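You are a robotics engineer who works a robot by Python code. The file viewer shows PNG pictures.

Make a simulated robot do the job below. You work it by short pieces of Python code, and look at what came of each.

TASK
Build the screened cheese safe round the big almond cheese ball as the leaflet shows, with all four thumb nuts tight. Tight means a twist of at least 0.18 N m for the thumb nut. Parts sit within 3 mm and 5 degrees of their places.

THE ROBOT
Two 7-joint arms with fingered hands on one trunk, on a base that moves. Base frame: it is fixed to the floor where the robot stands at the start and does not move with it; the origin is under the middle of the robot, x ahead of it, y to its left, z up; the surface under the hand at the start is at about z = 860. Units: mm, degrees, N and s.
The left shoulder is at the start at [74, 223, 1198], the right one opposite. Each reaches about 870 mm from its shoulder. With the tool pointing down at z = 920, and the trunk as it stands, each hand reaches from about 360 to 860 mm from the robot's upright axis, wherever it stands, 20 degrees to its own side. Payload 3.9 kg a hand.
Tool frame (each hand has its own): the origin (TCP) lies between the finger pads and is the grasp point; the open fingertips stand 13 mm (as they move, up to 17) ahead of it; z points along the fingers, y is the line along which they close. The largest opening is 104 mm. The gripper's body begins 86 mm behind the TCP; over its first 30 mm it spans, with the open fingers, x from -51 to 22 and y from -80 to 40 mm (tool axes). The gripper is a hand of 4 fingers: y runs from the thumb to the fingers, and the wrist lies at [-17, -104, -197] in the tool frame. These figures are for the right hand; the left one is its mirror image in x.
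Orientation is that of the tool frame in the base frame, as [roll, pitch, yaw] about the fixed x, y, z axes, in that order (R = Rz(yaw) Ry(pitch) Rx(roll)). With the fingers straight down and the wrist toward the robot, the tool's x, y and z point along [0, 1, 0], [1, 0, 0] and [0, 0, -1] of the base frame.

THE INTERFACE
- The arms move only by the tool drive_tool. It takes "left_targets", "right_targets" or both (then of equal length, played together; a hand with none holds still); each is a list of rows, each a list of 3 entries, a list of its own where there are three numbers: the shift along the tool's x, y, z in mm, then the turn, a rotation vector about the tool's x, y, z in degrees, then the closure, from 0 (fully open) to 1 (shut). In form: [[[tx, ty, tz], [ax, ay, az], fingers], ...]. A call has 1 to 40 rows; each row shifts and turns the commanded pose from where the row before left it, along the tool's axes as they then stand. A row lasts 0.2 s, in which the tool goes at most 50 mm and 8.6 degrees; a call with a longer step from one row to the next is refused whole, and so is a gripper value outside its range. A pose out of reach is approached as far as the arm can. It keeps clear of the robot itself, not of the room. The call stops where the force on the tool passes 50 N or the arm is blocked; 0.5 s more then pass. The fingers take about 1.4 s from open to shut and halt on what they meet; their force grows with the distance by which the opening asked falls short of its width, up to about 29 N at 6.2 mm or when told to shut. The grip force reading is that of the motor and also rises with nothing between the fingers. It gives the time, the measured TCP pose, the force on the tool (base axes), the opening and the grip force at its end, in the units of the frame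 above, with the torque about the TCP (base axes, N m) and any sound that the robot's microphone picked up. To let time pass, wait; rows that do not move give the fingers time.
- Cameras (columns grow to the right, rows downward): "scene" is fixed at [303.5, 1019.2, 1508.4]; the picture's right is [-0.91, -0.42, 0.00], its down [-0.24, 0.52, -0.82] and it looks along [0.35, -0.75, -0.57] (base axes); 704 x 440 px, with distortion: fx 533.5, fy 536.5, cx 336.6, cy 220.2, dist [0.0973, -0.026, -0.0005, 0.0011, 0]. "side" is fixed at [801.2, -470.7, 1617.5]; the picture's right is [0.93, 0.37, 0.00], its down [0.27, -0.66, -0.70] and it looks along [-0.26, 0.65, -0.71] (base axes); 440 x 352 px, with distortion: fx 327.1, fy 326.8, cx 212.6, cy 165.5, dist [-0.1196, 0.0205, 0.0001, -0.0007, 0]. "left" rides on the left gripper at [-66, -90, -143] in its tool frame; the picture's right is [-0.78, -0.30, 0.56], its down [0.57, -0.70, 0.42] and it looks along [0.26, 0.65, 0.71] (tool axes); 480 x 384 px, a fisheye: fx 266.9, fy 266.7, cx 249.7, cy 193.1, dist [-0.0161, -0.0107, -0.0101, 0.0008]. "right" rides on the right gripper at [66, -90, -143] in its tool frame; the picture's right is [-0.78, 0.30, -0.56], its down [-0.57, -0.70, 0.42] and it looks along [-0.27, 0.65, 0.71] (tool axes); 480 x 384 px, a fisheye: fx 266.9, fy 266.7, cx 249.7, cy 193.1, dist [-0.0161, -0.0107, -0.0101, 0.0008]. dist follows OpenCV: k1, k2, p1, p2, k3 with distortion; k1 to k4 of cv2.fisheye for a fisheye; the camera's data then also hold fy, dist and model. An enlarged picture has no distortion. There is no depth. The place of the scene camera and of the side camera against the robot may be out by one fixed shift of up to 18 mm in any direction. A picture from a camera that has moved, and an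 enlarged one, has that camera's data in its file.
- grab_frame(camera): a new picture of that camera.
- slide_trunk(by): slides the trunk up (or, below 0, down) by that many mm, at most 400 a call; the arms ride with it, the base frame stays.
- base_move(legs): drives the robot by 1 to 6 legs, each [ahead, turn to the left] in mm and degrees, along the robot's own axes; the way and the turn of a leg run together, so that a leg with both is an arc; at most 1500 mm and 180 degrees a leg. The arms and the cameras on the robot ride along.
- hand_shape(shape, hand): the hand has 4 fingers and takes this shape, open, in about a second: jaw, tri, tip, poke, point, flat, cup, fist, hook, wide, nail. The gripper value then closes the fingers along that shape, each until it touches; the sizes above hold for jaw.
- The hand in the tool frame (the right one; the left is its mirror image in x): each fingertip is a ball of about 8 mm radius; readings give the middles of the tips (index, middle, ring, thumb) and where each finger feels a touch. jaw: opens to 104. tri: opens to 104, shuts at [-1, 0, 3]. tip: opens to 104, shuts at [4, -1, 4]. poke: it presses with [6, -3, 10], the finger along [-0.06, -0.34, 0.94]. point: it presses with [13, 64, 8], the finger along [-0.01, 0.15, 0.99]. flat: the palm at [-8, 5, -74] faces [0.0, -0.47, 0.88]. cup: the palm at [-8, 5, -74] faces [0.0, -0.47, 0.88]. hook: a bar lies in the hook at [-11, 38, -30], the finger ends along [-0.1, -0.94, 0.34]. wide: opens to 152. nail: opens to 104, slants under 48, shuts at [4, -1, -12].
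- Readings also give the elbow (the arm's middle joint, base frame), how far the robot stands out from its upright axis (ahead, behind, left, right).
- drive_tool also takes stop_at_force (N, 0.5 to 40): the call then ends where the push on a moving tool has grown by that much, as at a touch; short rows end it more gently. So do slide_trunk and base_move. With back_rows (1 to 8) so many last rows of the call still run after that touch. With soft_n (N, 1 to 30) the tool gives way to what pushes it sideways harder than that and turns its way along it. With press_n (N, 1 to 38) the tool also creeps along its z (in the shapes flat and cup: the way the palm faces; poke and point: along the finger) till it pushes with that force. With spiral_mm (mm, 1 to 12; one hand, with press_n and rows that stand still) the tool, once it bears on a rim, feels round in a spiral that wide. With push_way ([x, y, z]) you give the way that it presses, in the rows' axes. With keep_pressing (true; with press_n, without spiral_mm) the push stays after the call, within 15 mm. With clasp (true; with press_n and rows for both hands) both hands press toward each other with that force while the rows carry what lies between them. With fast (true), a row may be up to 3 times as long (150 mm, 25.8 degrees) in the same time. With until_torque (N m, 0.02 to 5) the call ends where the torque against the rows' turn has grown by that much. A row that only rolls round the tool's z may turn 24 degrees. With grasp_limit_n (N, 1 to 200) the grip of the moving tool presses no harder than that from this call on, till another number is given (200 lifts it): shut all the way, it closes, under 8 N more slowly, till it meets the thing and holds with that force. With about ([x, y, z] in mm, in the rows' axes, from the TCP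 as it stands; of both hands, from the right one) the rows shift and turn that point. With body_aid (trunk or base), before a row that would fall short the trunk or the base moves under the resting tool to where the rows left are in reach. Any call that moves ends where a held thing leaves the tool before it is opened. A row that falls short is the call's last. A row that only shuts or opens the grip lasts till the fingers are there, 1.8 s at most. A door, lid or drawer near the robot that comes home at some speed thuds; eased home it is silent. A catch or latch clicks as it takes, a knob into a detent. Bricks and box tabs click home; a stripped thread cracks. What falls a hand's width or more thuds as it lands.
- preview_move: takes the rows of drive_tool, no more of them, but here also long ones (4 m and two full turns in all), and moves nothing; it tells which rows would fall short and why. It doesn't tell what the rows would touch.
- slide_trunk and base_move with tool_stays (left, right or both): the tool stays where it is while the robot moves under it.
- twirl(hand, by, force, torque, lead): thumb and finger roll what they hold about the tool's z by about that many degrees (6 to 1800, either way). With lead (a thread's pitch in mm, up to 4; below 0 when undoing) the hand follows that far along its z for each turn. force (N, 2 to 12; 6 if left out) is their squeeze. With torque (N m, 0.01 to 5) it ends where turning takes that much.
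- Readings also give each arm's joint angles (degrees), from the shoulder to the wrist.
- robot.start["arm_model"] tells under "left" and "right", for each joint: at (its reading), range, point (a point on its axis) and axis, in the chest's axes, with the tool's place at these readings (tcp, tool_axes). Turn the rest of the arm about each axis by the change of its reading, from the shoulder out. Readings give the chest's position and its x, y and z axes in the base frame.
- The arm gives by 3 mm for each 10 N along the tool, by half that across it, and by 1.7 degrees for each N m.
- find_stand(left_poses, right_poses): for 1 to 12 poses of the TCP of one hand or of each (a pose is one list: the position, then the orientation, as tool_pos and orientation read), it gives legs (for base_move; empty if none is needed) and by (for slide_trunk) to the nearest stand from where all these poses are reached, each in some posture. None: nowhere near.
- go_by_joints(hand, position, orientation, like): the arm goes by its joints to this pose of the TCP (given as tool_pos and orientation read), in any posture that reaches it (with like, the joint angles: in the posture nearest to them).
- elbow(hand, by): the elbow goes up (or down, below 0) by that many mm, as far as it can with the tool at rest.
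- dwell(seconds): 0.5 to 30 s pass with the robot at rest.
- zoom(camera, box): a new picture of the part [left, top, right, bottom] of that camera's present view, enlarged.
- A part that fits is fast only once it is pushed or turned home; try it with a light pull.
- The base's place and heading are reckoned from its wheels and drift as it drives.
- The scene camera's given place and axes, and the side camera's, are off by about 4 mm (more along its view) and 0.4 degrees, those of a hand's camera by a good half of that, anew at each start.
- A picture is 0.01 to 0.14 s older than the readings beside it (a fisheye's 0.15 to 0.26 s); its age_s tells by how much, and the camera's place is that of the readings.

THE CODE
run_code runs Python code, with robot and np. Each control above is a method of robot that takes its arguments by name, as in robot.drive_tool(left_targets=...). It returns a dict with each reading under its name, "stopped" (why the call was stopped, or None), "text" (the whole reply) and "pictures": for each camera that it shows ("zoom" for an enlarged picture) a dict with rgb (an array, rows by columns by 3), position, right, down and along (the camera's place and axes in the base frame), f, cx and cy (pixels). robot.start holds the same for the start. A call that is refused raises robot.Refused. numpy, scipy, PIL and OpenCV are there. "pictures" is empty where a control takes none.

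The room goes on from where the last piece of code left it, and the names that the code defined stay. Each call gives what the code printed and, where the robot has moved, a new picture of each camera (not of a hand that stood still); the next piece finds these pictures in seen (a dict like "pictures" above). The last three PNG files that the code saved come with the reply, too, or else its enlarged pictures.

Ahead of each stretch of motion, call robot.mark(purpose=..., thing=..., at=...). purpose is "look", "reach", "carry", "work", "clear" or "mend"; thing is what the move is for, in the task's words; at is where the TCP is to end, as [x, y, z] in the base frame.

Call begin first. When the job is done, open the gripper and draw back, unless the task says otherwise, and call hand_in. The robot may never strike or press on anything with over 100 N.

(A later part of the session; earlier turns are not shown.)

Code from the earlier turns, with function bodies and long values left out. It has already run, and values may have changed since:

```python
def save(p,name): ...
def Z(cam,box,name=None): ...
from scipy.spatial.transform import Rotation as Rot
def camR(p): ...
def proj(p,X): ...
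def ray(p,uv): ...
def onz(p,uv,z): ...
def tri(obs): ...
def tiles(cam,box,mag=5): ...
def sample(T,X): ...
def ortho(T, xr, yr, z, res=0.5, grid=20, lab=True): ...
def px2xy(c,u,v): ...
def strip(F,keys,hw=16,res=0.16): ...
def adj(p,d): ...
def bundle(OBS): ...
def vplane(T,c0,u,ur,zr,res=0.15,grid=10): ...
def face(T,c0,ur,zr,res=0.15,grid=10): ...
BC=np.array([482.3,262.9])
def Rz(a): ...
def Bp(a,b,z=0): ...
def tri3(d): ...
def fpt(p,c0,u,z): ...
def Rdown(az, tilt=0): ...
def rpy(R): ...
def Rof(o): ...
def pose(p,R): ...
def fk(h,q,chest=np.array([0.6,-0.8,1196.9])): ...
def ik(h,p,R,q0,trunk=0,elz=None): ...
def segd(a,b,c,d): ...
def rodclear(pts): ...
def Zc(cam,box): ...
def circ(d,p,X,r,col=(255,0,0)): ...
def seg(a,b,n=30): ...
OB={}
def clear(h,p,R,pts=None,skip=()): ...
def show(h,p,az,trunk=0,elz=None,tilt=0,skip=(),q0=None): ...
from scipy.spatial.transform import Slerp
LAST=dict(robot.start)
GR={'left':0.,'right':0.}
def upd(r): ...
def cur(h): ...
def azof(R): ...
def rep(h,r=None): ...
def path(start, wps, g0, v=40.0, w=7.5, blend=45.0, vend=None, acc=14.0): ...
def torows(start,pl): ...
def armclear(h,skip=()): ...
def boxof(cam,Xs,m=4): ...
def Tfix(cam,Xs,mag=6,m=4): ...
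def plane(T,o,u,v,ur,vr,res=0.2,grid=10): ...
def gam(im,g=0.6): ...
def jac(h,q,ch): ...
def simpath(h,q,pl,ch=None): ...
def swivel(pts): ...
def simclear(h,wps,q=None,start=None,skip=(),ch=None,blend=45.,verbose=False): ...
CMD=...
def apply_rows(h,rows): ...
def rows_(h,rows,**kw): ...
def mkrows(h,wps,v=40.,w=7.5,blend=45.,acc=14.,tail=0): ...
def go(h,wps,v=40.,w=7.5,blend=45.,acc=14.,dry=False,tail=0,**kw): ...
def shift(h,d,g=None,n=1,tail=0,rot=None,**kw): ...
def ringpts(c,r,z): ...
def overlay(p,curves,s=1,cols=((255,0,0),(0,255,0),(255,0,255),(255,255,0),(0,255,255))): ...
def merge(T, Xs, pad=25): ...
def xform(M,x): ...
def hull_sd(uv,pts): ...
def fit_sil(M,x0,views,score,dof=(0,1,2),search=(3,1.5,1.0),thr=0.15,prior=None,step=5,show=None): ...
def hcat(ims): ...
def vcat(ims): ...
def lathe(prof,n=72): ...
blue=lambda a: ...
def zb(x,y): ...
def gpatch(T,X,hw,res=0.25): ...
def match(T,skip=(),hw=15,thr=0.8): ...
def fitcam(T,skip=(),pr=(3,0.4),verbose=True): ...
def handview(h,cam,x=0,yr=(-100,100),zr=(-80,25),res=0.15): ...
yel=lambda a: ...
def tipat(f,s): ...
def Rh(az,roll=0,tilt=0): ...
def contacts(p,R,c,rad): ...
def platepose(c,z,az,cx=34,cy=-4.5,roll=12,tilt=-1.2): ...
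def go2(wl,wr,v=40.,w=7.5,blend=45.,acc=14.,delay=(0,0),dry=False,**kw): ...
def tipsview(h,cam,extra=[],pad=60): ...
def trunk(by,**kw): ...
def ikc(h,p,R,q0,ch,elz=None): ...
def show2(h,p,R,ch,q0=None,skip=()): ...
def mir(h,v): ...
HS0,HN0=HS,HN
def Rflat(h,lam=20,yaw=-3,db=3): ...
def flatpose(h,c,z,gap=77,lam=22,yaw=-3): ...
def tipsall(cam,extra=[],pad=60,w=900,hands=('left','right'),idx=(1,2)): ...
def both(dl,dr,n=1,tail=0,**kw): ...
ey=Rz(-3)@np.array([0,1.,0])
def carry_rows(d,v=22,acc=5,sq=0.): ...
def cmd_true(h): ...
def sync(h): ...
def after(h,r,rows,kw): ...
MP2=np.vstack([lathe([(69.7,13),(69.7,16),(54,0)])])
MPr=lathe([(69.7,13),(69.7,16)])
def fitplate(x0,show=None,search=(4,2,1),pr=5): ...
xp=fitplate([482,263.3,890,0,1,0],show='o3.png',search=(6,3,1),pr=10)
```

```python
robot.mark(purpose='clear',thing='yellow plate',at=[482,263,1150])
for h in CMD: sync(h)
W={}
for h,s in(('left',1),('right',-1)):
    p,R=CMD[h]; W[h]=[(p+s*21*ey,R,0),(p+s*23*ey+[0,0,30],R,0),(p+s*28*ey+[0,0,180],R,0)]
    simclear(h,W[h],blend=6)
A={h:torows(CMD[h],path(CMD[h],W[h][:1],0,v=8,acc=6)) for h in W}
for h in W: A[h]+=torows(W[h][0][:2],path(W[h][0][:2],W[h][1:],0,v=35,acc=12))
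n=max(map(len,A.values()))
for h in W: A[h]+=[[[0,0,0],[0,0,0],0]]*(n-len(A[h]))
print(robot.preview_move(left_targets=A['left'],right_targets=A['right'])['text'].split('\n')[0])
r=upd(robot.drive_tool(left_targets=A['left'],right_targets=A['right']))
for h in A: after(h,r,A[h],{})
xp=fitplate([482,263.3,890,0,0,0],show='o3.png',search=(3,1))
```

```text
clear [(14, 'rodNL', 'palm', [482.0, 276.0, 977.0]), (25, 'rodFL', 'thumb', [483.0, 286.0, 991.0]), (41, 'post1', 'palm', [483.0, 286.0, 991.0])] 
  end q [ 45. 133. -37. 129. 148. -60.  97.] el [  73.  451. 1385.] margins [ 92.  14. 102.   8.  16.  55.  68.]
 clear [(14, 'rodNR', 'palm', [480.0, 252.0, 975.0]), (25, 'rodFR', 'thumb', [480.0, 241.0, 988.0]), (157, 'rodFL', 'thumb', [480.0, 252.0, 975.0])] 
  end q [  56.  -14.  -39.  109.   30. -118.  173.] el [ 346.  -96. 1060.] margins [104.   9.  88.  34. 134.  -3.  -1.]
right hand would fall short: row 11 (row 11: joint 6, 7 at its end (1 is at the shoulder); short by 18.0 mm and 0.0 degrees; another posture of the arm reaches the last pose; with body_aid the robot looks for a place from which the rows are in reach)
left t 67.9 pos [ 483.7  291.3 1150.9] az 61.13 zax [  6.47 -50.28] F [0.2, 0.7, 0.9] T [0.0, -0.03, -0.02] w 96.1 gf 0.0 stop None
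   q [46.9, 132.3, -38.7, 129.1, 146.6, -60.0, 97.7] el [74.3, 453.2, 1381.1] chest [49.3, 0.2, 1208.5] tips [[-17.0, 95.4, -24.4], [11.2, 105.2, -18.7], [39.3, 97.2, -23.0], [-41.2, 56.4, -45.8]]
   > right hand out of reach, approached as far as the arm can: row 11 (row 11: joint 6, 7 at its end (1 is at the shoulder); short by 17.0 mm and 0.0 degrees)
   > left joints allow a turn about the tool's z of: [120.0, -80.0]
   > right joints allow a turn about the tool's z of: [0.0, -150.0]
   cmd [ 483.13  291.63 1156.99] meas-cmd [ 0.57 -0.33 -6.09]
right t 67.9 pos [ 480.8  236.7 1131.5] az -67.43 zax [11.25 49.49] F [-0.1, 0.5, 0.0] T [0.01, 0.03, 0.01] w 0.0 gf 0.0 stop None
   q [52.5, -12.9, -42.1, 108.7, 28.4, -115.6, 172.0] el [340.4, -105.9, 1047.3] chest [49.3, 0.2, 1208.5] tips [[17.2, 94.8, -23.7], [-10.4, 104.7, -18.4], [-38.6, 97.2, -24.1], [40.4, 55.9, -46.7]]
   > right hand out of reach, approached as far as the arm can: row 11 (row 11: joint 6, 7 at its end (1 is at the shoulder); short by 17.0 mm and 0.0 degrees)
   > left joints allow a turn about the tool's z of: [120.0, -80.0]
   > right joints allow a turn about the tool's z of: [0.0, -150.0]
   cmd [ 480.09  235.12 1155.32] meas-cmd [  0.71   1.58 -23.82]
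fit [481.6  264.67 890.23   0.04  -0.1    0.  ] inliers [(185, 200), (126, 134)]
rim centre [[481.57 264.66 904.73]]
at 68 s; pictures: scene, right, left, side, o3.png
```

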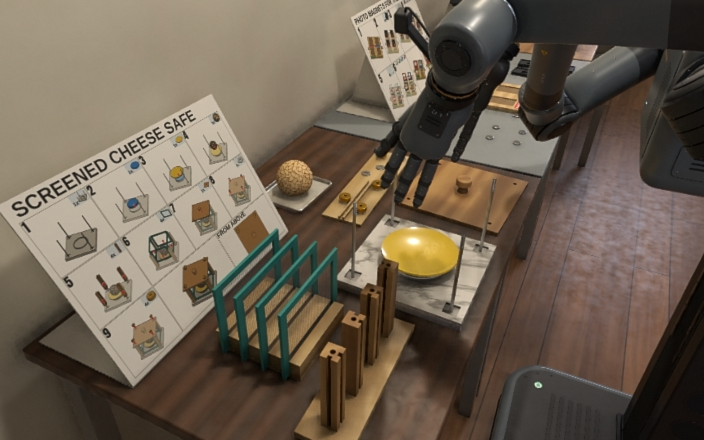

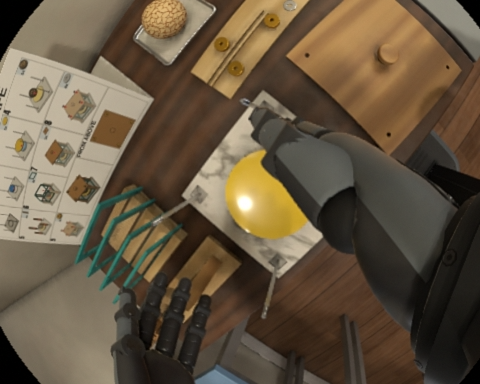

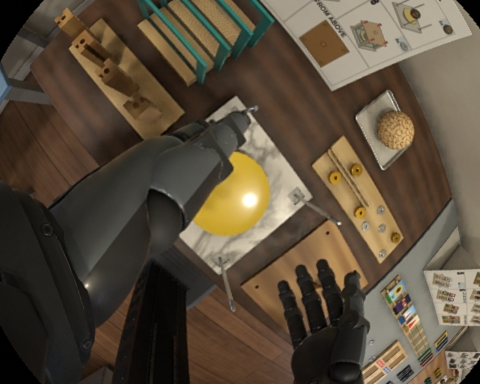

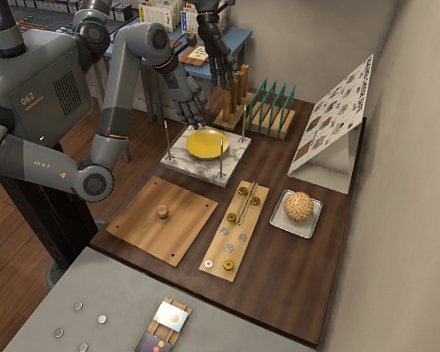

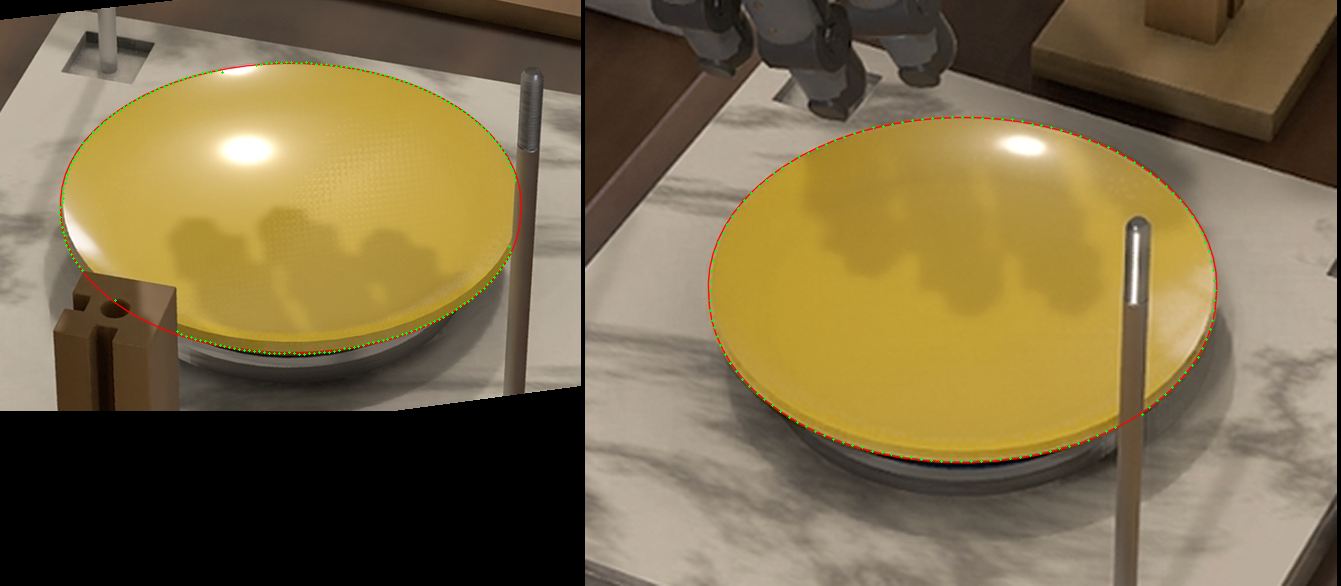

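```python
HS,HN=HS0,HN0
def basecheck():
    for c in('scene','side'):
        T=Tfix(c,[Bp(a,b,877.5) for a in(-130,130) for b in(-130,130)],mag=5)
        M=[m for m in match(T,skip=('mc',)) if m[0][0] in 'mb']; D_=np.array([m[2]-m[1] for m in M]); print(c,len(M),'median shift',np.median(D_,0),'spread',np.abs(D_-np.median(D_,0)).mean(0))
basecheck()
def pv(**kw):
    t=robot.preview_move(**kw)['text'].split('\n')[0]
    if 'every row is in reach' not in t: raise RuntimeError(t)
def rows_(h,rows,check=True,**kw):
    if check: pv(**{h+'_targets':rows})
    r=upd(robot.drive_tool(**{h+'_targets':rows},**kw)); after(h,r,rows,kw); return r
for h in CMD: print(sync(h))
def mid(R0_,R1,t): return Slerp([0,1],Rot.from_matrix([R0_,R1]))(t).as_matrix()
BALL=np.array([814.5,124.4,897.5]); ob=OB.pop('ball')
Rr=Rdown(45); wr=[((485,120,1130),mid(CMD['right'][1],Rr,.4),0),((470,-40,1090),Rr,0)]
simclear('right',wr)
for az in(-3,-15):
    Rb=Rdown(az); wl=[((680,210,1130),mid(CMD['left'][1],Rb,.65),0),(BALL+[-2.5,0,100],Rb,0)]
    q,s=simclear('left',wl); q,s=simclear('left',[(BALL+[-2.5,0,0],Rb,0)],q,s)
    q,s=simclear('left',[(BALL+[-10,5,190],Rb,0),(np.r_[BC,1090],Rdown(-8),0),(np.r_[BC,933],Rdown(-8),0)],q,s,blend=70)
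```

```text
scene 19 median shift [-0.   -0.04  0.  ] spread [0.28 0.46 0.  ]
side 17 median shift [-0.16  0.2   0.  ] spread [0.2  0.13 0.  ]
[ 483.32  291.09 1151.35]
[ 480.72  236.06 1132.22]
 clear [(101, 'rodNR', 'knuck', [481.0, 233.0, 1131.0]), (122, 'rodFR', 'knuck', [481.0, 222.0, 1131.0]), (208, 'rodNL', 'knuck', [481.0, 233.0, 1131.0])] 
  end q [ 39.  43. -27. 145.  58. -97.  35.] el [ 321. -386. 1066.] margins [105.  11. 105.  -1. 106.  -2.   2.]
 clear [(84, 'leaf', 'knuck', [779.0, 146.0, 1031.0]), (84, 'rodNL', 'elbow', [812.0, 124.0, 998.0]), (109, 'rodFL', 'knuck', [549.0, 264.0, 1144.0])] 
  end q [ 72.  40. -65.  72.  54. -62.  48.] el [ 406.  325. 1177.] margins [98. 17. 82. 15. 20. 30. 70.]
 clear [(43, 'rodFR', 'forearm', [812.0, 124.0, 898.0]), (48, 'rodNL', 'elbow', [812.0, 124.0, 898.0]), (90, 'leaf', 'palm2', [812.0, 124.0, 904.0])] 
  end q [ 65.  35. -69.  65.  48. -53.  51.] el [ 400.  311. 1134.] margins [ 99.  58.  78.  63. 111.  53. 121.]
 clear [(31, 'rodNR', 'cam', [482.0, 263.0, 933.0]), (44, 'rodNL', 'ring', [482.0, 263.0, 933.0]), (50, 'rodFR', 'forearm', [812.0, 125.0, 907.0])] 
  end q [ 29. 109. -63. 146.  27. -38.  79.] el [ 149.  502. 1290.] margins [95. 23. 78. -9. 87. 41. 93.]
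 clear [(81, 'rodNL', 'elbow', [808.0, 127.0, 1002.0]), (86, 'leaf', 'knuck', [778.0, 146.0, 1031.0]), (108, 'rodFL', 'knuck', [544.0, 266.0, 1144.0])] 
  end q [ 71.  41. -62.  71.  61. -58.  32.] el [ 403.  329. 1174.] margins [99. 17. 85. 15. 20. 34. 74.]
 clear [(45, 'rodNL', 'elbow', [812.0, 124.0, 898.0]), (51, 'rodFR', 'forearm', [812.0, 124.0, 898.0]), (87, 'rodFL', 'forearm', [812.0, 124.0, 898.0])] 
  end q [ 64.  35. -66.  64.  55. -49.  33.] el [ 398.  315. 1132.] margins [100.  58.  81.  62. 104.  57. 139.]
 clear [(31, 'rodNR', 'cam', [482.0, 263.0, 933.0]), (44, 'rodNL', 'ring', [482.0, 263.0, 933.0]), (57, 'rodFR', 'forearm', [812.0, 125.0, 907.0])] 
  end q [ 27. 109. -60. 146.  28. -38.  79.] el [ 149.  502. 1289.] margins [93. 22. 82. -9. 87. 44. 93.]
at 68 s; pictures: scene, side, 393_zoom.png, 394_zoom.png, 395_zoom.png
```

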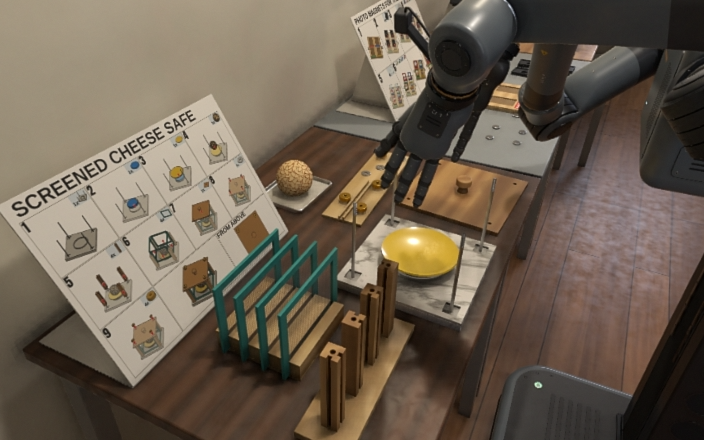

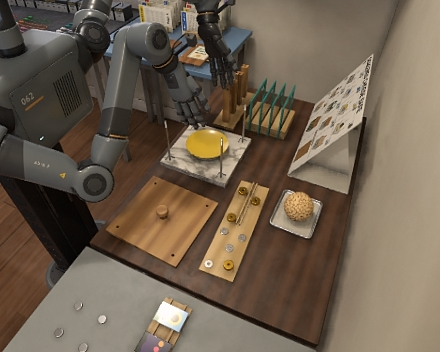

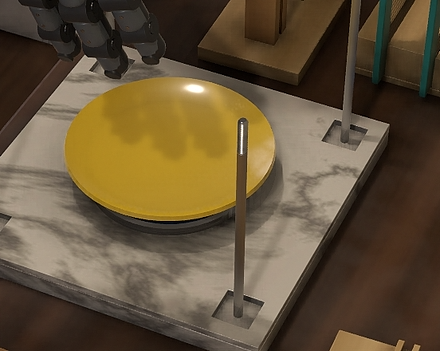

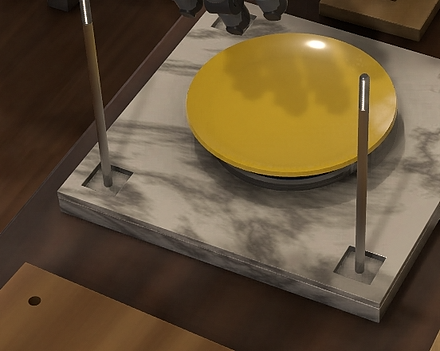

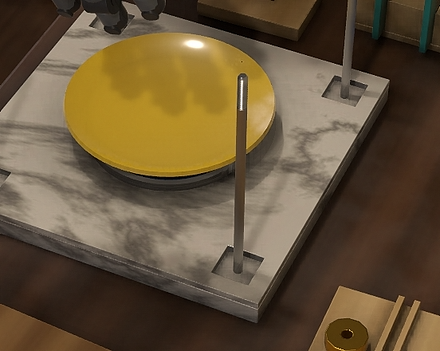

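```python
def feas(h,p,az,bx,cz,q0):
    q,e,pts=ikc(h,np.array(p,float),Rdown(az),q0,(bx,0,cz)); return '%s%s'%('ok ' if e<0.5 else 'X%.0f'%e,str(q.round(0).astype(int)[[1,3,5,6]]))
q0=[45,80,-55,120,60,-60,40]
for nm,p,az in(('near scr hi',(392,268,1140),-3),('near scr lo',(392,268,1000),-3),('near scr hi180',(392,268,1140),-183),('S4',(687,500,985),-3),('NR hi',(388,178,1165),-93),('NR lo',(388,178,998),-93),('right scr',(478,173,1140),-93),('FR hi',(567,168,1165),-3),('p4',(488,623,994),-2),('ball hi',(482,263,1090),-10),('ball',(482,263,933),-10)):
    for bx in(50,0,-35):
        qq=list(q0); qq[6]=40+az*.8
        print(nm,bx,' | '.join('%d '%cz+feas('left',p,az,bx,cz,qq) for cz in(1200,1330,1470)))
```

```text
near scr hi 50 1200 X52[147 144 -54  24] | 1330 X69[ 97 144 -58  40] | 1470 ok [144 144 -36 153]
near scr hi 0 1200 X28[147 144 -44  31] | 1330 X39[102 144 -53  53] | 1470 X2[ 99 144 -43  85]
near scr hi -35 1200 X12[147 144 -38  38] | 1330 X16[105 144 -50  61] | 1470 ok [100 141 -43  86]
near scr lo 50 1200 X69[ 97 144 -56  41] | 1330 ok [144 144 -36 153] | 1470 ok [ 63 126 -41  67]
near scr lo 0 1200 X39[103 144 -52  54] | 1330 X2[ 99 144 -43  85] | 1470 ok [ 67 122 -42  71]
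near scr lo -35 1200 X15[105 144 -49  63] | 1330 ok [100 141 -43  86] | 1470 ok [ 66 119 -43  70]
near scr hi180 50 1200 ok [  95  126 -115 -123] | 1330 ok [  88  132 -110 -120] | 1470 ok [  79  127  -99 -125]
near scr hi180 0 1200 ok [  87  115 -115 -128] | 1330 ok [  80  121 -114 -122] | 1470 ok [  72  116 -104 -128]
near scr hi180 -35 1200 ok [  80  107 -115 -132] | 1330 ok [  76  113 -115 -125] | 1470 ok [  66  108 -107 -130]
S4 50 1200 ok [ 86  86 -48  10] | 1330 ok [ 76  79 -36  10] | 1470 ok [ 56  54 -27  -6]
S4 0 1200 ok [ 74  71 -53   4] | 1330 ok [ 64  62 -41   0] | 1470 X7[ 39  21 -31 -31]
S4 -35 1200 ok [ 65  57 -55  -2] | 1330 ok [ 53  43 -44 -11] | 1470 X27[ 38  21 -25 -25]
NR hi 50 1200 ok [ 73 138 -95 -21] | 1330 ok [ 99 144 -62 -46] | 1470 ok [ 95 144 -46 -50]
NR hi 0 1200 ok [101 129 -75 -41] | 1330 ok [101 137 -59 -49] | 1470 ok [ 88 135 -51 -51]
NR hi -35 1200 ok [ 88 123 -82 -36] | 1330 ok [ 90 130 -67 -46] | 1470 ok [ 81 128 -56 -51]
NR lo 50 1200 ok [114 143 -48 -57] | 1330 ok [ 95 142 -41 -51] | 1470 ok [ 75 125 -38 -55]
NR lo 0 1200 ok [ 99 138 -56 -50] | 1330 ok [ 85 133 -49 -51] | 1470 ok [ 69 116 -45 -59]
NR lo -35 1200 ok [ 89 131 -63 -47] | 1330 ok [ 79 126 -55 -52] | 1470 ok [ 64 109 -49 -62]
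right scr 50 1200 ok [ 87 124 -80 -37] | 1330 ok [ 87 130 -65 -45] | 1470 ok [ 77 125 -56 -51]
right scr 0 1200 ok [ 77 114 -85 -38] | 1330 ok [ 76 119 -72 -46] | 1470 ok [ 69 114 -62 -54]
right scr -35 1200 ok [ 71 107 -88 -40] | 1330 ok [ 70 111 -76 -47] | 1470 ok [ 63 106 -66 -56]
FR hi 50 1200 ok [ 82 134 -86  65] | 1330 ok [ 79 138 -76  70] | 1470 ok [ 69 130 -68  72]
FR hi 0 1200 ok [ 75 123 -86  60] | 1330 ok [ 73 128 -75  65] | 1470 ok [ 64 120 -66  68]
FR hi -35 1200 ok [ 70 116 -85  57] | 1330 ok [ 68 120 -74  62] | 1470 ok [ 60 113 -64  65]
p4 50 1200 ok [123  99 -34 -26] | 1330 ok [109  91 -20 -40] | 1470 ok [88 74 17 54]
p4 0 1200 ok [114  92 -36 -22] | 1330 ok [ 98  85 -27 -22] | 1470 ok [ 69  66 -31 -29]
p4 -35 1200 ok [ 80  85 -62 -11] | 1330 ok [ 88  79 -35 -17] | 1470 ok [ 64  57 -34 -32]
ball hi 50 1200 X16[147 144 -27  31] | 1330 ok [106 144 -40  67] | 1470 ok [ 83 133 -42  66]
ball hi 0 1200 ok [114 143 -51  49] | 1330 ok [104 141 -42  64] | 1470 ok [ 79 126 -44  61]
ball hi -35 1200 ok [105 136 -56  48] | 1330 ok [ 96 134 -47  58] | 1470 ok [ 75 120 -44  57]
ball 50 1200 ok [107 144 -38  72] | 1330 ok [ 79 130 -42  64] | 1470 ok [ 53 105 -34  52]
ball 0 1200 ok [100 139 -42  66] | 1330 ok [ 76 123 -43  60] | 1470 ok [ 52  99 -34  51]
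ball -35 1200 ok [ 92 132 -47  59] | 1330 ok [ 73 118 -43  57] | 1470 ok [ 51  93 -33  50]
at 68 s; pictures: none, as the robot has not moved
```

```python
def go2(wl,wr,v=40.,w=7.5,blend=45.,acc=14.,delay=(0,0),**kw):
    A={'left':mkrows('left',wl,v,w,blend,acc),'right':mkrows('right',wr,v,w,blend,acc)}
    for h,d in zip(('left','right'),delay): A[h]=[[[0,0,0],[0,0,0],GR[h]]]*d+A[h]
    n=max(len(a) for a in A.values())
    for h in A: A[h]=A[h]+[[[0,0,0],[0,0,0],A[h][-1][2]]]*(n-len(A[h]))
    pv(left_targets=A['left'],right_targets=A['right'])
    r=upd(robot.drive_tool(left_targets=A['left'],right_targets=A['right'],**kw))
    for h in A: after(h,r,A[h],kw)
    return r
robot.mark(purpose='reach',thing='big almond cheese ball',at=[812,124,897])
Rr=Rdown(45); wr=[((510,110,1125),mid(CMD['right'][1],Rr,.45),0),((560,-60,1070),Rr,0)]
simclear('right',wr)
Rb=Rdown(-10); wl=[((690,220,1130),mid(CMD['left'][1],Rb,.65),0),(BALL+[-2.5,0,85],Rb,0)]
upd(robot.hand_shape(shape='jaw',hand='left')); GR['left']=0
go2(wl,wr,delay=(2,0))
MB=lathe([(40*np.sin(t),40*np.cos(t)) for t in np.linspace(0.01,2.7,40)],60)
alm=lambda a:(a[...,0]-a[...,2])/80
TLc=tiles('left',[180,100,480,384],3)
Z('left',[180,130,400,350],'z1.png')
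save(hcat([tipsall('side',xform(MB,np.r_[BALL,0,0,0]),hands=('left',),idx=(0,1,2,3)),tipsall('scene',xform(MB,np.r_[BALL,0,0,0]),hands=('left',),idx=(0,1,2,3))]),'o2.png')
```

```text
clear [(101, 'rodNR', 'knuck', [482.0, 233.0, 1131.0]), (118, 'rodFR', 'knuck', [486.0, 213.0, 1130.0]), (208, 'rodNL', 'knuck', [482.0, 233.0, 1131.0])] 
  end q [ 42.  45. -28. 129.  59. -88.  23.] el [ 328. -390. 1078.] margins [108.  11. 105.  15. 105.  -1.   2.]
left t 73.6 pos [811.7 124.9 982.3] az -10.00 zax [-0.  0.] F [-0.3, -0.5, 0.0] T [0.0, 0.02, 0.0] w 94.8 gf 0.0 stop None
   q [68.7, 39.5, -61.6, 71.0, 55.3, -59.2, 38.6] el [402.9, 328.0, 1160.3] chest [50.8, 0.2, 1210.5] tips [[-11.6, 58.8, 1.4], [10.2, 58.8, 3.8], [35.6, 59.7, 0.6], [-0.2, -60.1, 1.3]]
   > left joints allow a turn about the tool's z of: [50.0, -70.0]
   > right joints allow a turn about the tool's z of: [170.0, -200.0]
   cmd [812.  124.4 982.5] meas-cmd [-0.3  0.5 -0.2]
right t 73.6 pos [ 560.   -59.5 1070.8] az 44.90 zax [-0.07  0.21] F [1.1, -0.3, -0.6] T [-0.01, -0.02, -0.01] w 0.0 gf 0.0 stop None
   q [49.4, 58.1, -37.8, 129.8, 66.9, -75.7, 28.4] el [324.5, -427.1, 1141.7] chest [50.8, 0.2, 1210.5] tips [[17.2, 94.8, -23.7], [-10.4, 104.7, -18.4], [-38.6, 97.2, -24.1], [40.4, 55.9, -46.7]]
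   > left joints allow a turn about the tool's z of: [50.0, -70.0]
   > right joints allow a turn about the tool's z of: [170.0, -200.0]
   cmd [ 560.  -60. 1070.] meas-cmd [0.  0.5 0.8]
at 80 s; pictures: scene, right, left, side, z1.png, o2.png
```

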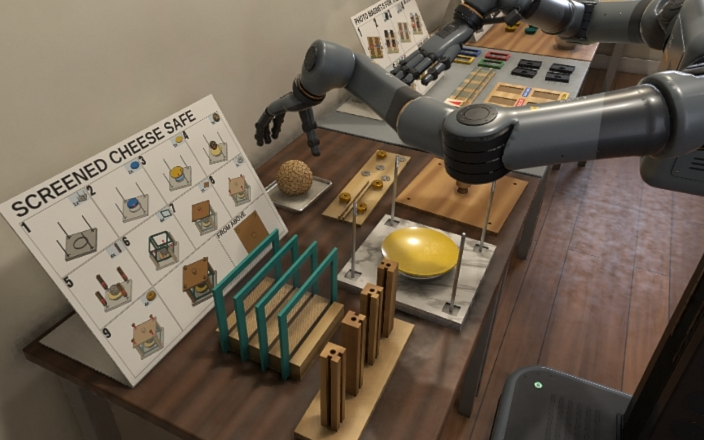

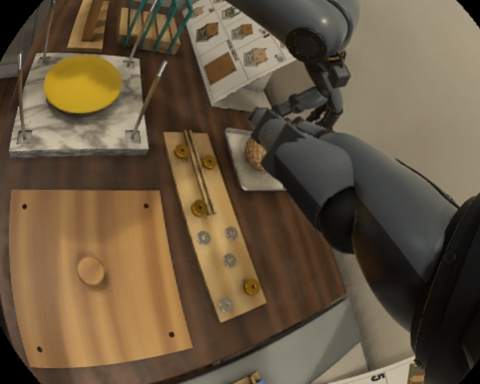

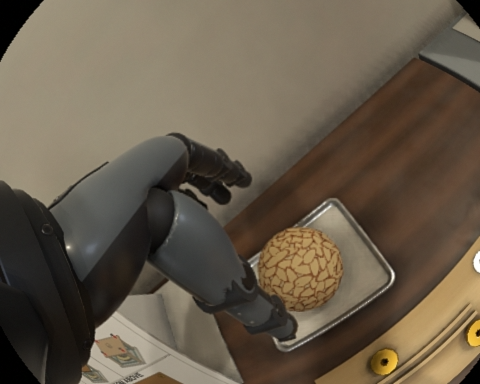

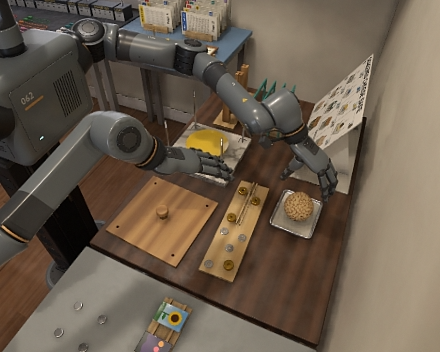

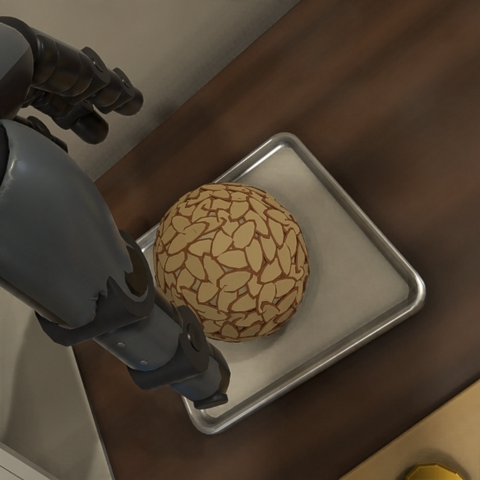

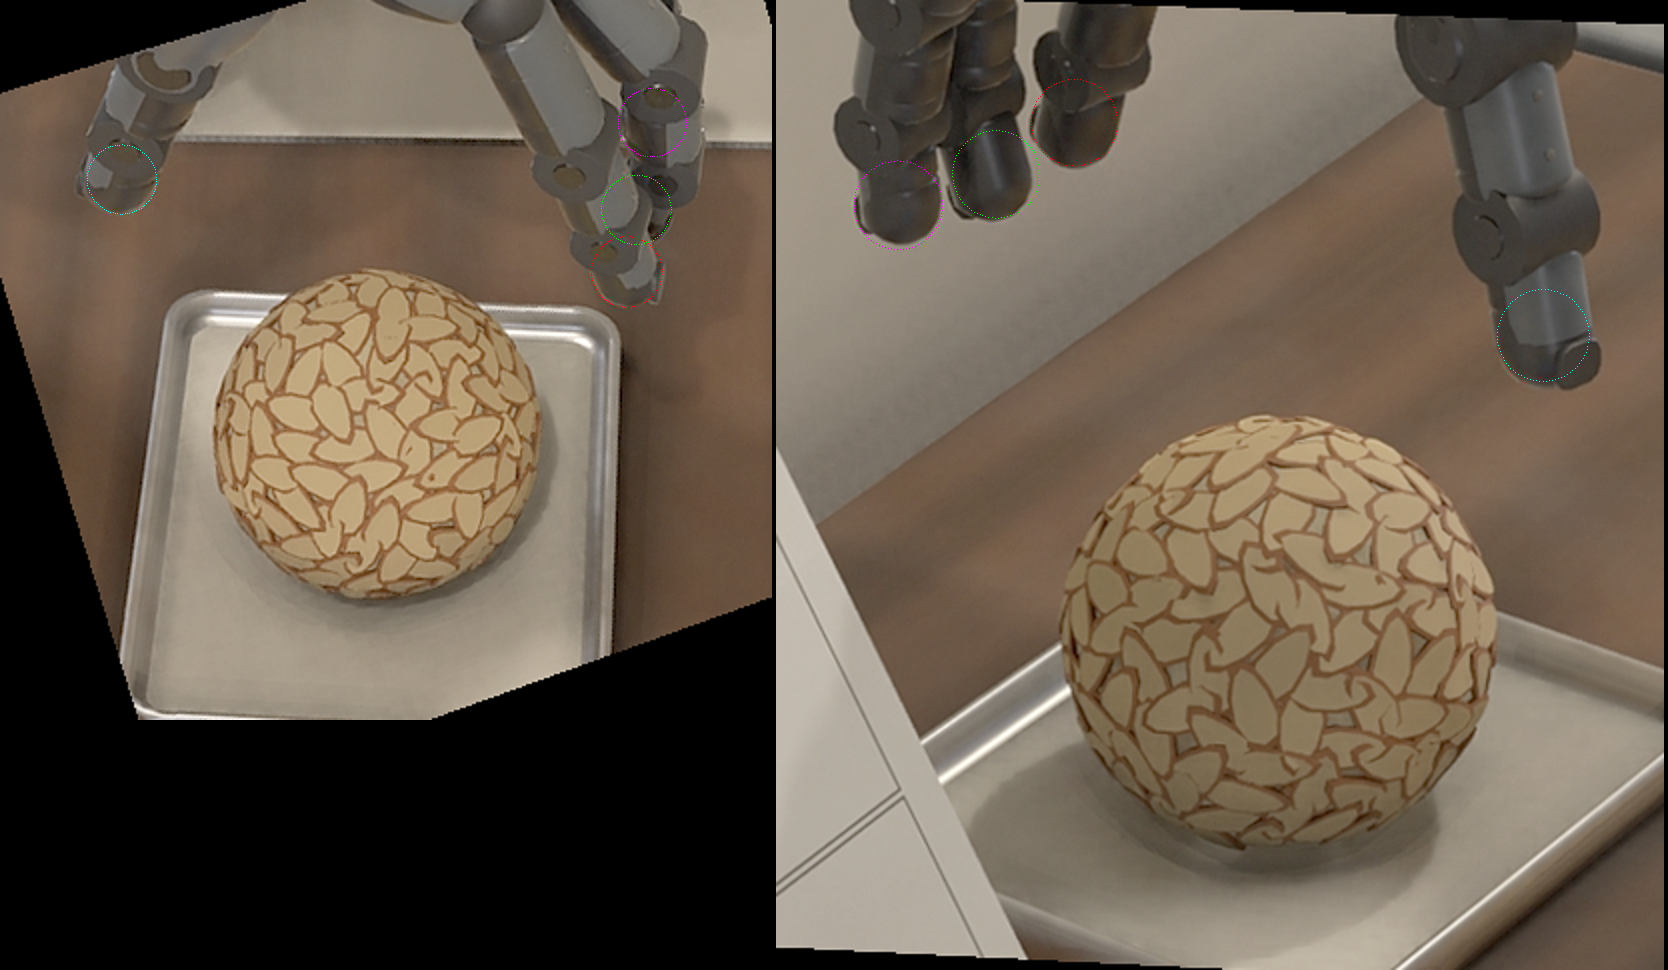

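```python
def fitball(x0,show=None,cams_=('scene','side'),search=(3,1.5,1)):
    x0=np.r_[x0,0,0,0.]; V=[merge(Tfix(c,xform(MB,x0),m=8),xform(MB,x0),40) for c in cams_]
    return fit_sil(MB,x0,V,lambda a:-a[...,2]/60 if False else (a[...,0]-a[...,2])/80,thr=.08,search=search,show=show)
xb=fitball(BALL)
go('left',[(BALL+[-2.6,0.5,-0.5],Rb,0)],v=25,acc=10)
rows_('left',[[[0,0,0],[0,0,0],1.0]]*3,grasp_limit_n=9)
Z('left',[160,130,380,350],'z1.png'); Z('side',[265,165,335,235],'z2.png')
```

```text
fit [814.01 124.63 898.35   0.     0.     0.  ] inliers [(79, 119), (62, 103)]
left t 84.6 pos [811.1 125.8 896.6] az -10.00 zax [-0.  0.] F [-0.1, -1.4, 0.0] T [0.03, 0.01, 0.04] w 94.8 gf 0.1 stop None
   q [63.6, 35.1, -65.4, 65.0, 50.7, -50.6, 40.0] el [397.2, 317.6, 1128.9] chest [50.0, 0.7, 1210.0] tips [[-11.6, 58.8, 1.4], [10.2, 58.8, 3.8], [35.6, 59.7, 0.6], [-0.2, -60.1, 1.3]]
   > left joints allow a turn about the tool's z of: [40.0, -60.0]
   cmd [811.9 124.9 897. ] meas-cmd [-0.8  0.9 -0.4]
left t 87.1 pos [811.2 126.  896.3] az -10.00 zax [-0.  0.] F [-1.1, 0.4, 0.0] T [-0.01, 0.03, -0.02] w 73.5 gf 9.2 stop None
   q [63.5, 35.1, -65.4, 64.9, 50.7, -50.6, 40.0] el [397.2, 317.6, 1128.9] chest [50.1, 0.7, 1210.0] tips [[-11.1, 44.5, 3.7], [11.3, 43.6, 3.7], [32.3, 40.4, 0.2], [-0.1, -44.3, 3.7]]
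   > left_mean force: [-0.05, 0.03, 0.0]
   > left_touch: [[-10.5, 38.3, 3.6], [8.4, 37.7, 4.5], -, [-0.3, -38.4, 3.0]]
   > right_mean force: [0.03, -0.19, -0.14]
   > left joints allow a turn about the tool's z of: [40.0, -60.0]
   cmd [811.9 124.9 897. ] meas-cmd [-0.7  1.1 -0.7]
at 87 s; pictures: scene, left, side, z1.png, z2.png
```

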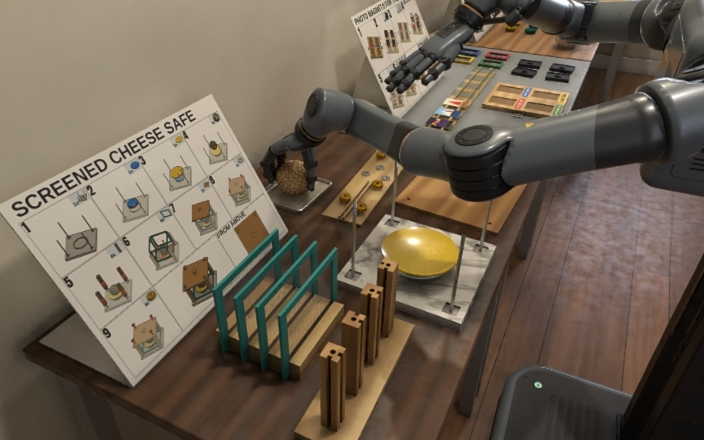

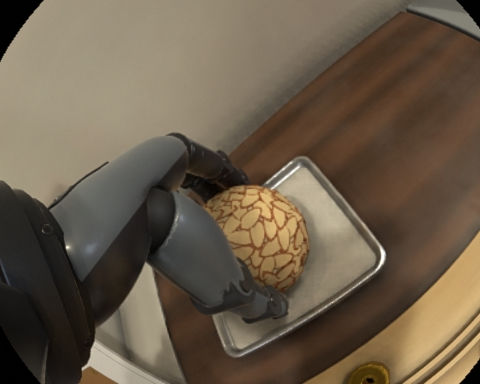

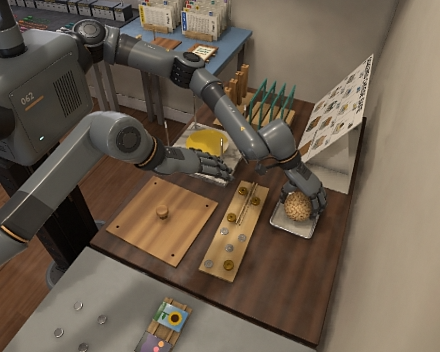

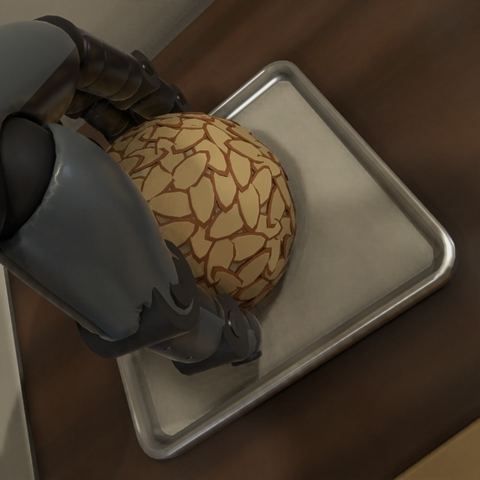

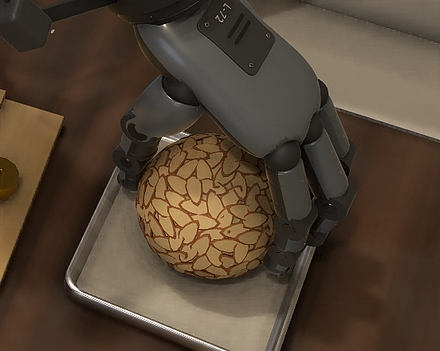

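```python
robot.mark(purpose='carry',thing='big almond cheese ball',at=[482,263,933])
trunk(120); rep('left')
```

```text
trunk 118.29999999999995 None
left t 89.1 pos [ 812.4  124.7 1015.1] az -10.00 zax [-0.  0.] F [0.3, 0.3, -3.1] T [0.03, 0.03, 0.03] w 73.5 gf 9.0 stop None
   q [64.3, 35.5, -66.8, 65.2, 51.5, -50.1, 40.7] el [399.8, 317.1, 1250.2] chest [49.7, 0.8, 1328.3] tips [[-11.1, 44.5, 3.7], [11.3, 43.6, 3.7], [32.3, 40.4, 0.2], [-0.1, -44.3, 3.7]]
   > left_touch: [[-10.2, 37.6, 3.7], [8.6, 37.9, 4.4], -, [0.1, -38.6, 3.4]]
at 89 s; pictures: scene, right, left, side
```

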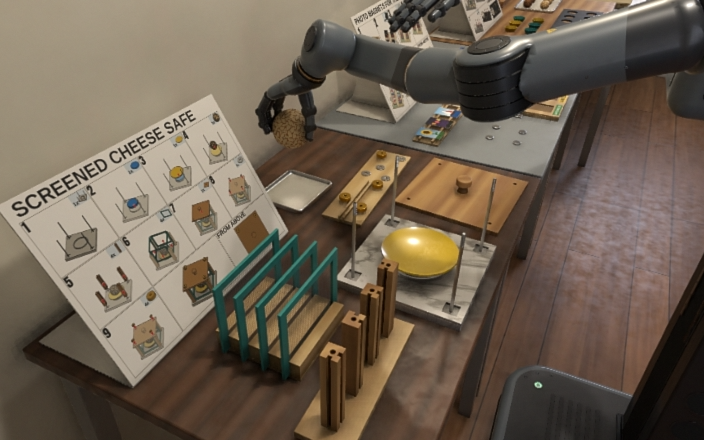

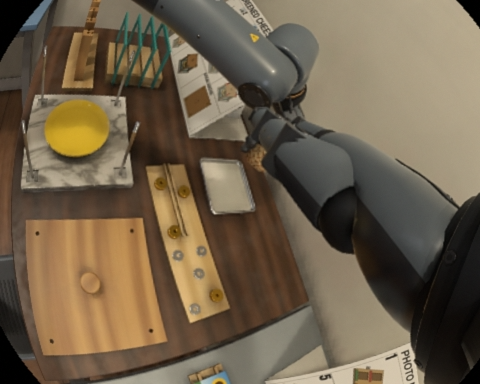

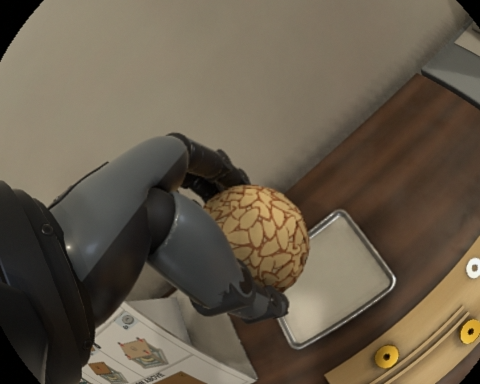

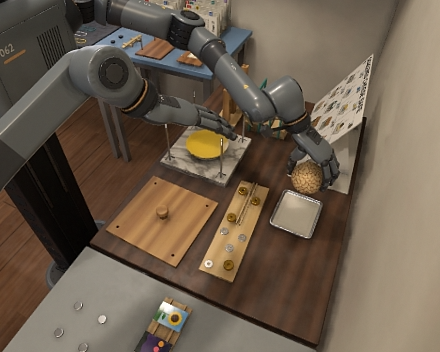

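```python
upd(robot.base_move(legs=[[-85,0]])); print(LAST['robot x, y, heading'],LAST['stopped'])
for h in CMD: print(sync(h),cur(h)[0],azof(CMD[h][1]))
Rb2=Rdown(-8)
wl=[((660,250,1010),Rdown(-6),1),((481,263.5,1000),Rb2,1),((480,263.5,948),Rb2,1)]
simclear('left',wl,blend=60)
go('left',wl,v=30,acc=9,blend=60)
xb=fitball(np.array([482,263.5,949]),show='o3.png',search=(5,2,1))
```

```text
[-34.0, 0.5, 0.1] None
[ 726.6   124.72 1017.06] [ 722.8  125.8 1019.2] -10.094936396607226
[ 475.11  -60.51 1191.21] [ 471.8  -61.  1192.6] 44.709624083076186
 clear [(44, 'rodNR', 'cam', [480.0, 264.0, 948.0]), (49, 'rodNL', 'ring', [480.0, 264.0, 948.0]), (59, 'rodFL', 'knuck', [552.0, 258.0, 1004.0])] 
  end q [ 26.  79. -61. 120.  25. -42.  66.] el [ 120.  495. 1269.] margins [ 92.  60.  81.  20. 113.  65. 106.]
left t 94.5 pos [480.8 263.4 947.4] az -7.80 zax [-0.01 -0.1 ] F [-0.2, 0.0, -3.6] T [-0.01, 0.02, -0.02] w 73.3 gf 8.8 stop None
   q [24.8, 79.8, -60.5, 121.1, 23.7, -42.3, 67.7] el [122.5, 493.9, 1270.9] chest [-35.2, -0.5, 1325.7] tips [[-11.1, 44.5, 3.7], [11.3, 43.6, 3.7], [32.3, 40.4, 0.2], [-0.1, -44.3, 3.7]]
   > left_touch: [[-10.8, 38.9, 4.4], [10.3, 38.0, 4.0], -, [-1.3, -37.8, 3.0]]
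   > left joints allow a turn about the tool's z of: [30.0, -120.0]
   cmd [480.  263.5 948. ] meas-cmd [ 0.8 -0.1 -0.6]
fit [484.02 263.19 949.61   0.     0.     0.  ] inliers [(27, 57), (22, 36)]
at 95 s; pictures: scene, right, left, side, o3.png
```

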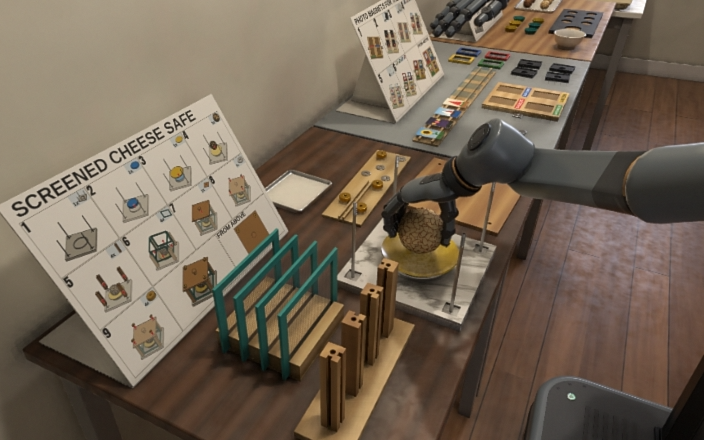

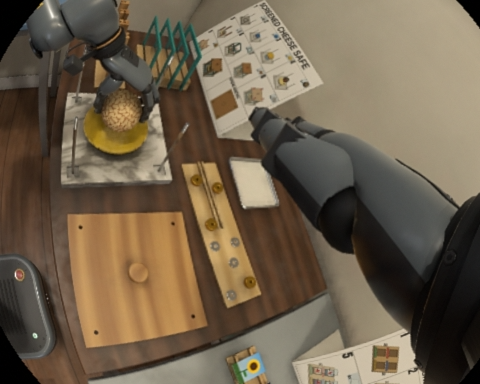

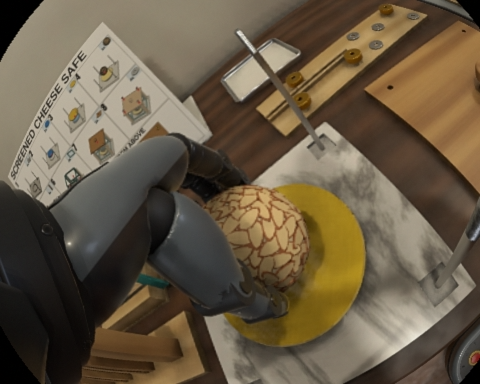

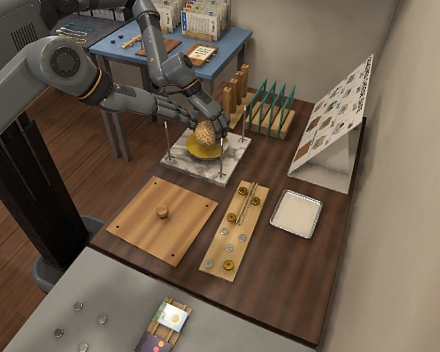

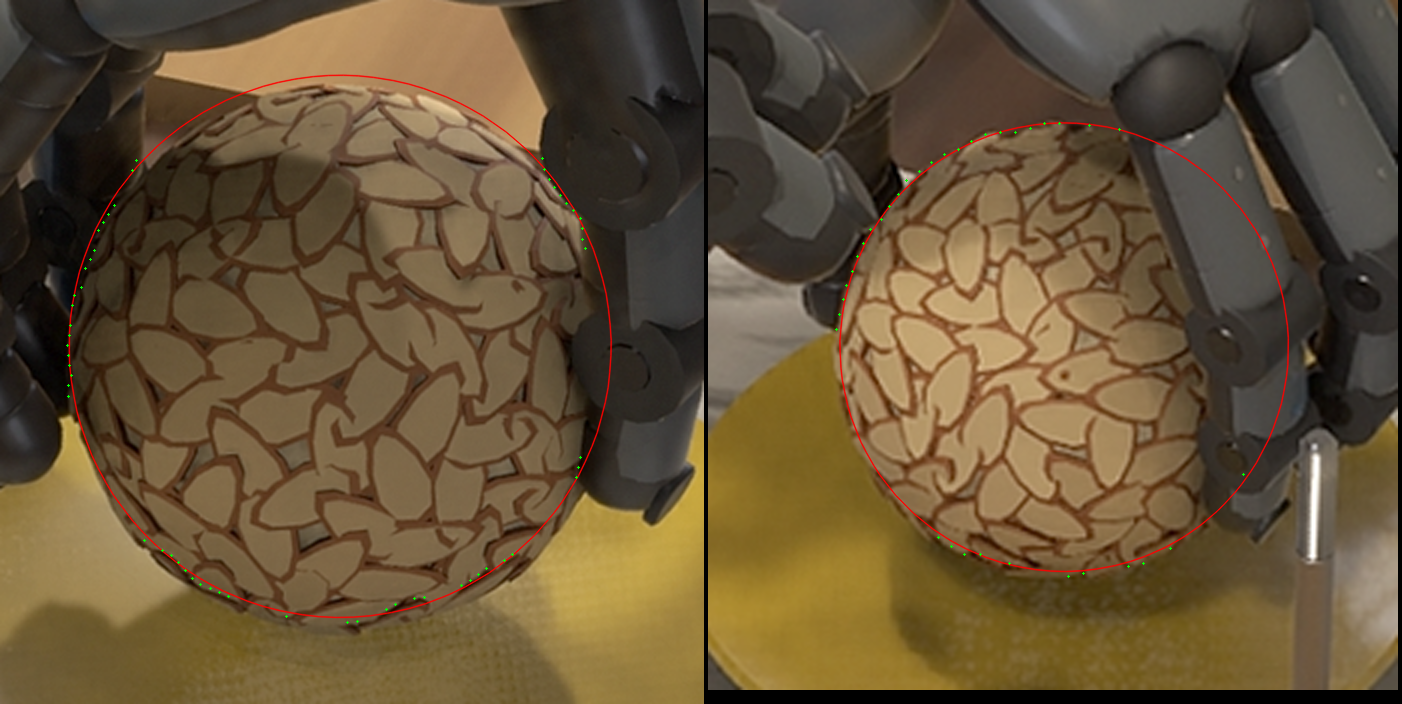

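```python
shift('left',(-1.4,-0.3,-7),n=2)
shift('left',(0,0,-14),n=7,stop_at_force=3,tail=2)
```

```text
left t 95.8 pos [479.8 263.4 940.8] az -7.80 zax [-0.01 -0.1 ] F [-0.6, 0.9, -2.2] T [0.0, 0.01, -0.03] w 73.3 gf 8.2 stop None
   q [24.1, 79.0, -60.6, 120.5, 22.4, -42.1, 68.1] el [120.7, 494.3, 1269.6] chest [-35.3, -0.5, 1325.7] tips [[-11.1, 44.5, 3.7], [11.3, 43.6, 3.7], [32.3, 40.4, 0.2], [-0.1, -44.3, 3.7]]
   > left_touch: [[-10.1, 38.6, 4.2], [10.0, 37.6, 4.4], -, [-0.8, -37.3, 3.2]]
   > left joints allow a turn about the tool's z of: [30.0, -120.0]
   cmd [478.6 263.2 941. ] meas-cmd [ 1.2  0.2 -0.2]
  resync; cmd was [478.6 263.2 927. ]
left t 97.7 pos [478.7 263.  931.3] az -7.80 zax [-0.01 -0.1 ] F [0.7, 0.4, -1.0] T [0.03, -0.05, 0.04] w 73.2 gf 9.4 stop stopped in row 7 (left hand): the force on the tool changed by as much as was asked; the commanded pose now lies on the row's line, as far along as the tool got
   q [23.3, 77.9, -60.8, 119.3, 21.1, -41.7, 68.3] el [120.7, 493.1, 1262.0] chest [-35.3, -0.6, 1325.7] tips [[-11.1, 44.5, 3.7], [11.3, 43.6, 3.7], [32.3, 40.4, 0.2], [-0.1, -44.3, 3.7]]
   > left_touch: [[-9.5, 38.9, 3.9], [10.4, 37.5, 3.7], -, [0.5, -38.0, 2.6]]
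   > left joints allow a turn about the tool's z of: [30.0, -120.0]
   > stopped in row 7 (left hand): the force on the tool changed by as much as was asked; the commanded pose now lies on the row's line, as far along as the tool got
   cmd [478.53 263.14 931.08] meas-cmd [ 0.17 -0.14  0.22]
at 98 s; pictures: scene, left, side
```

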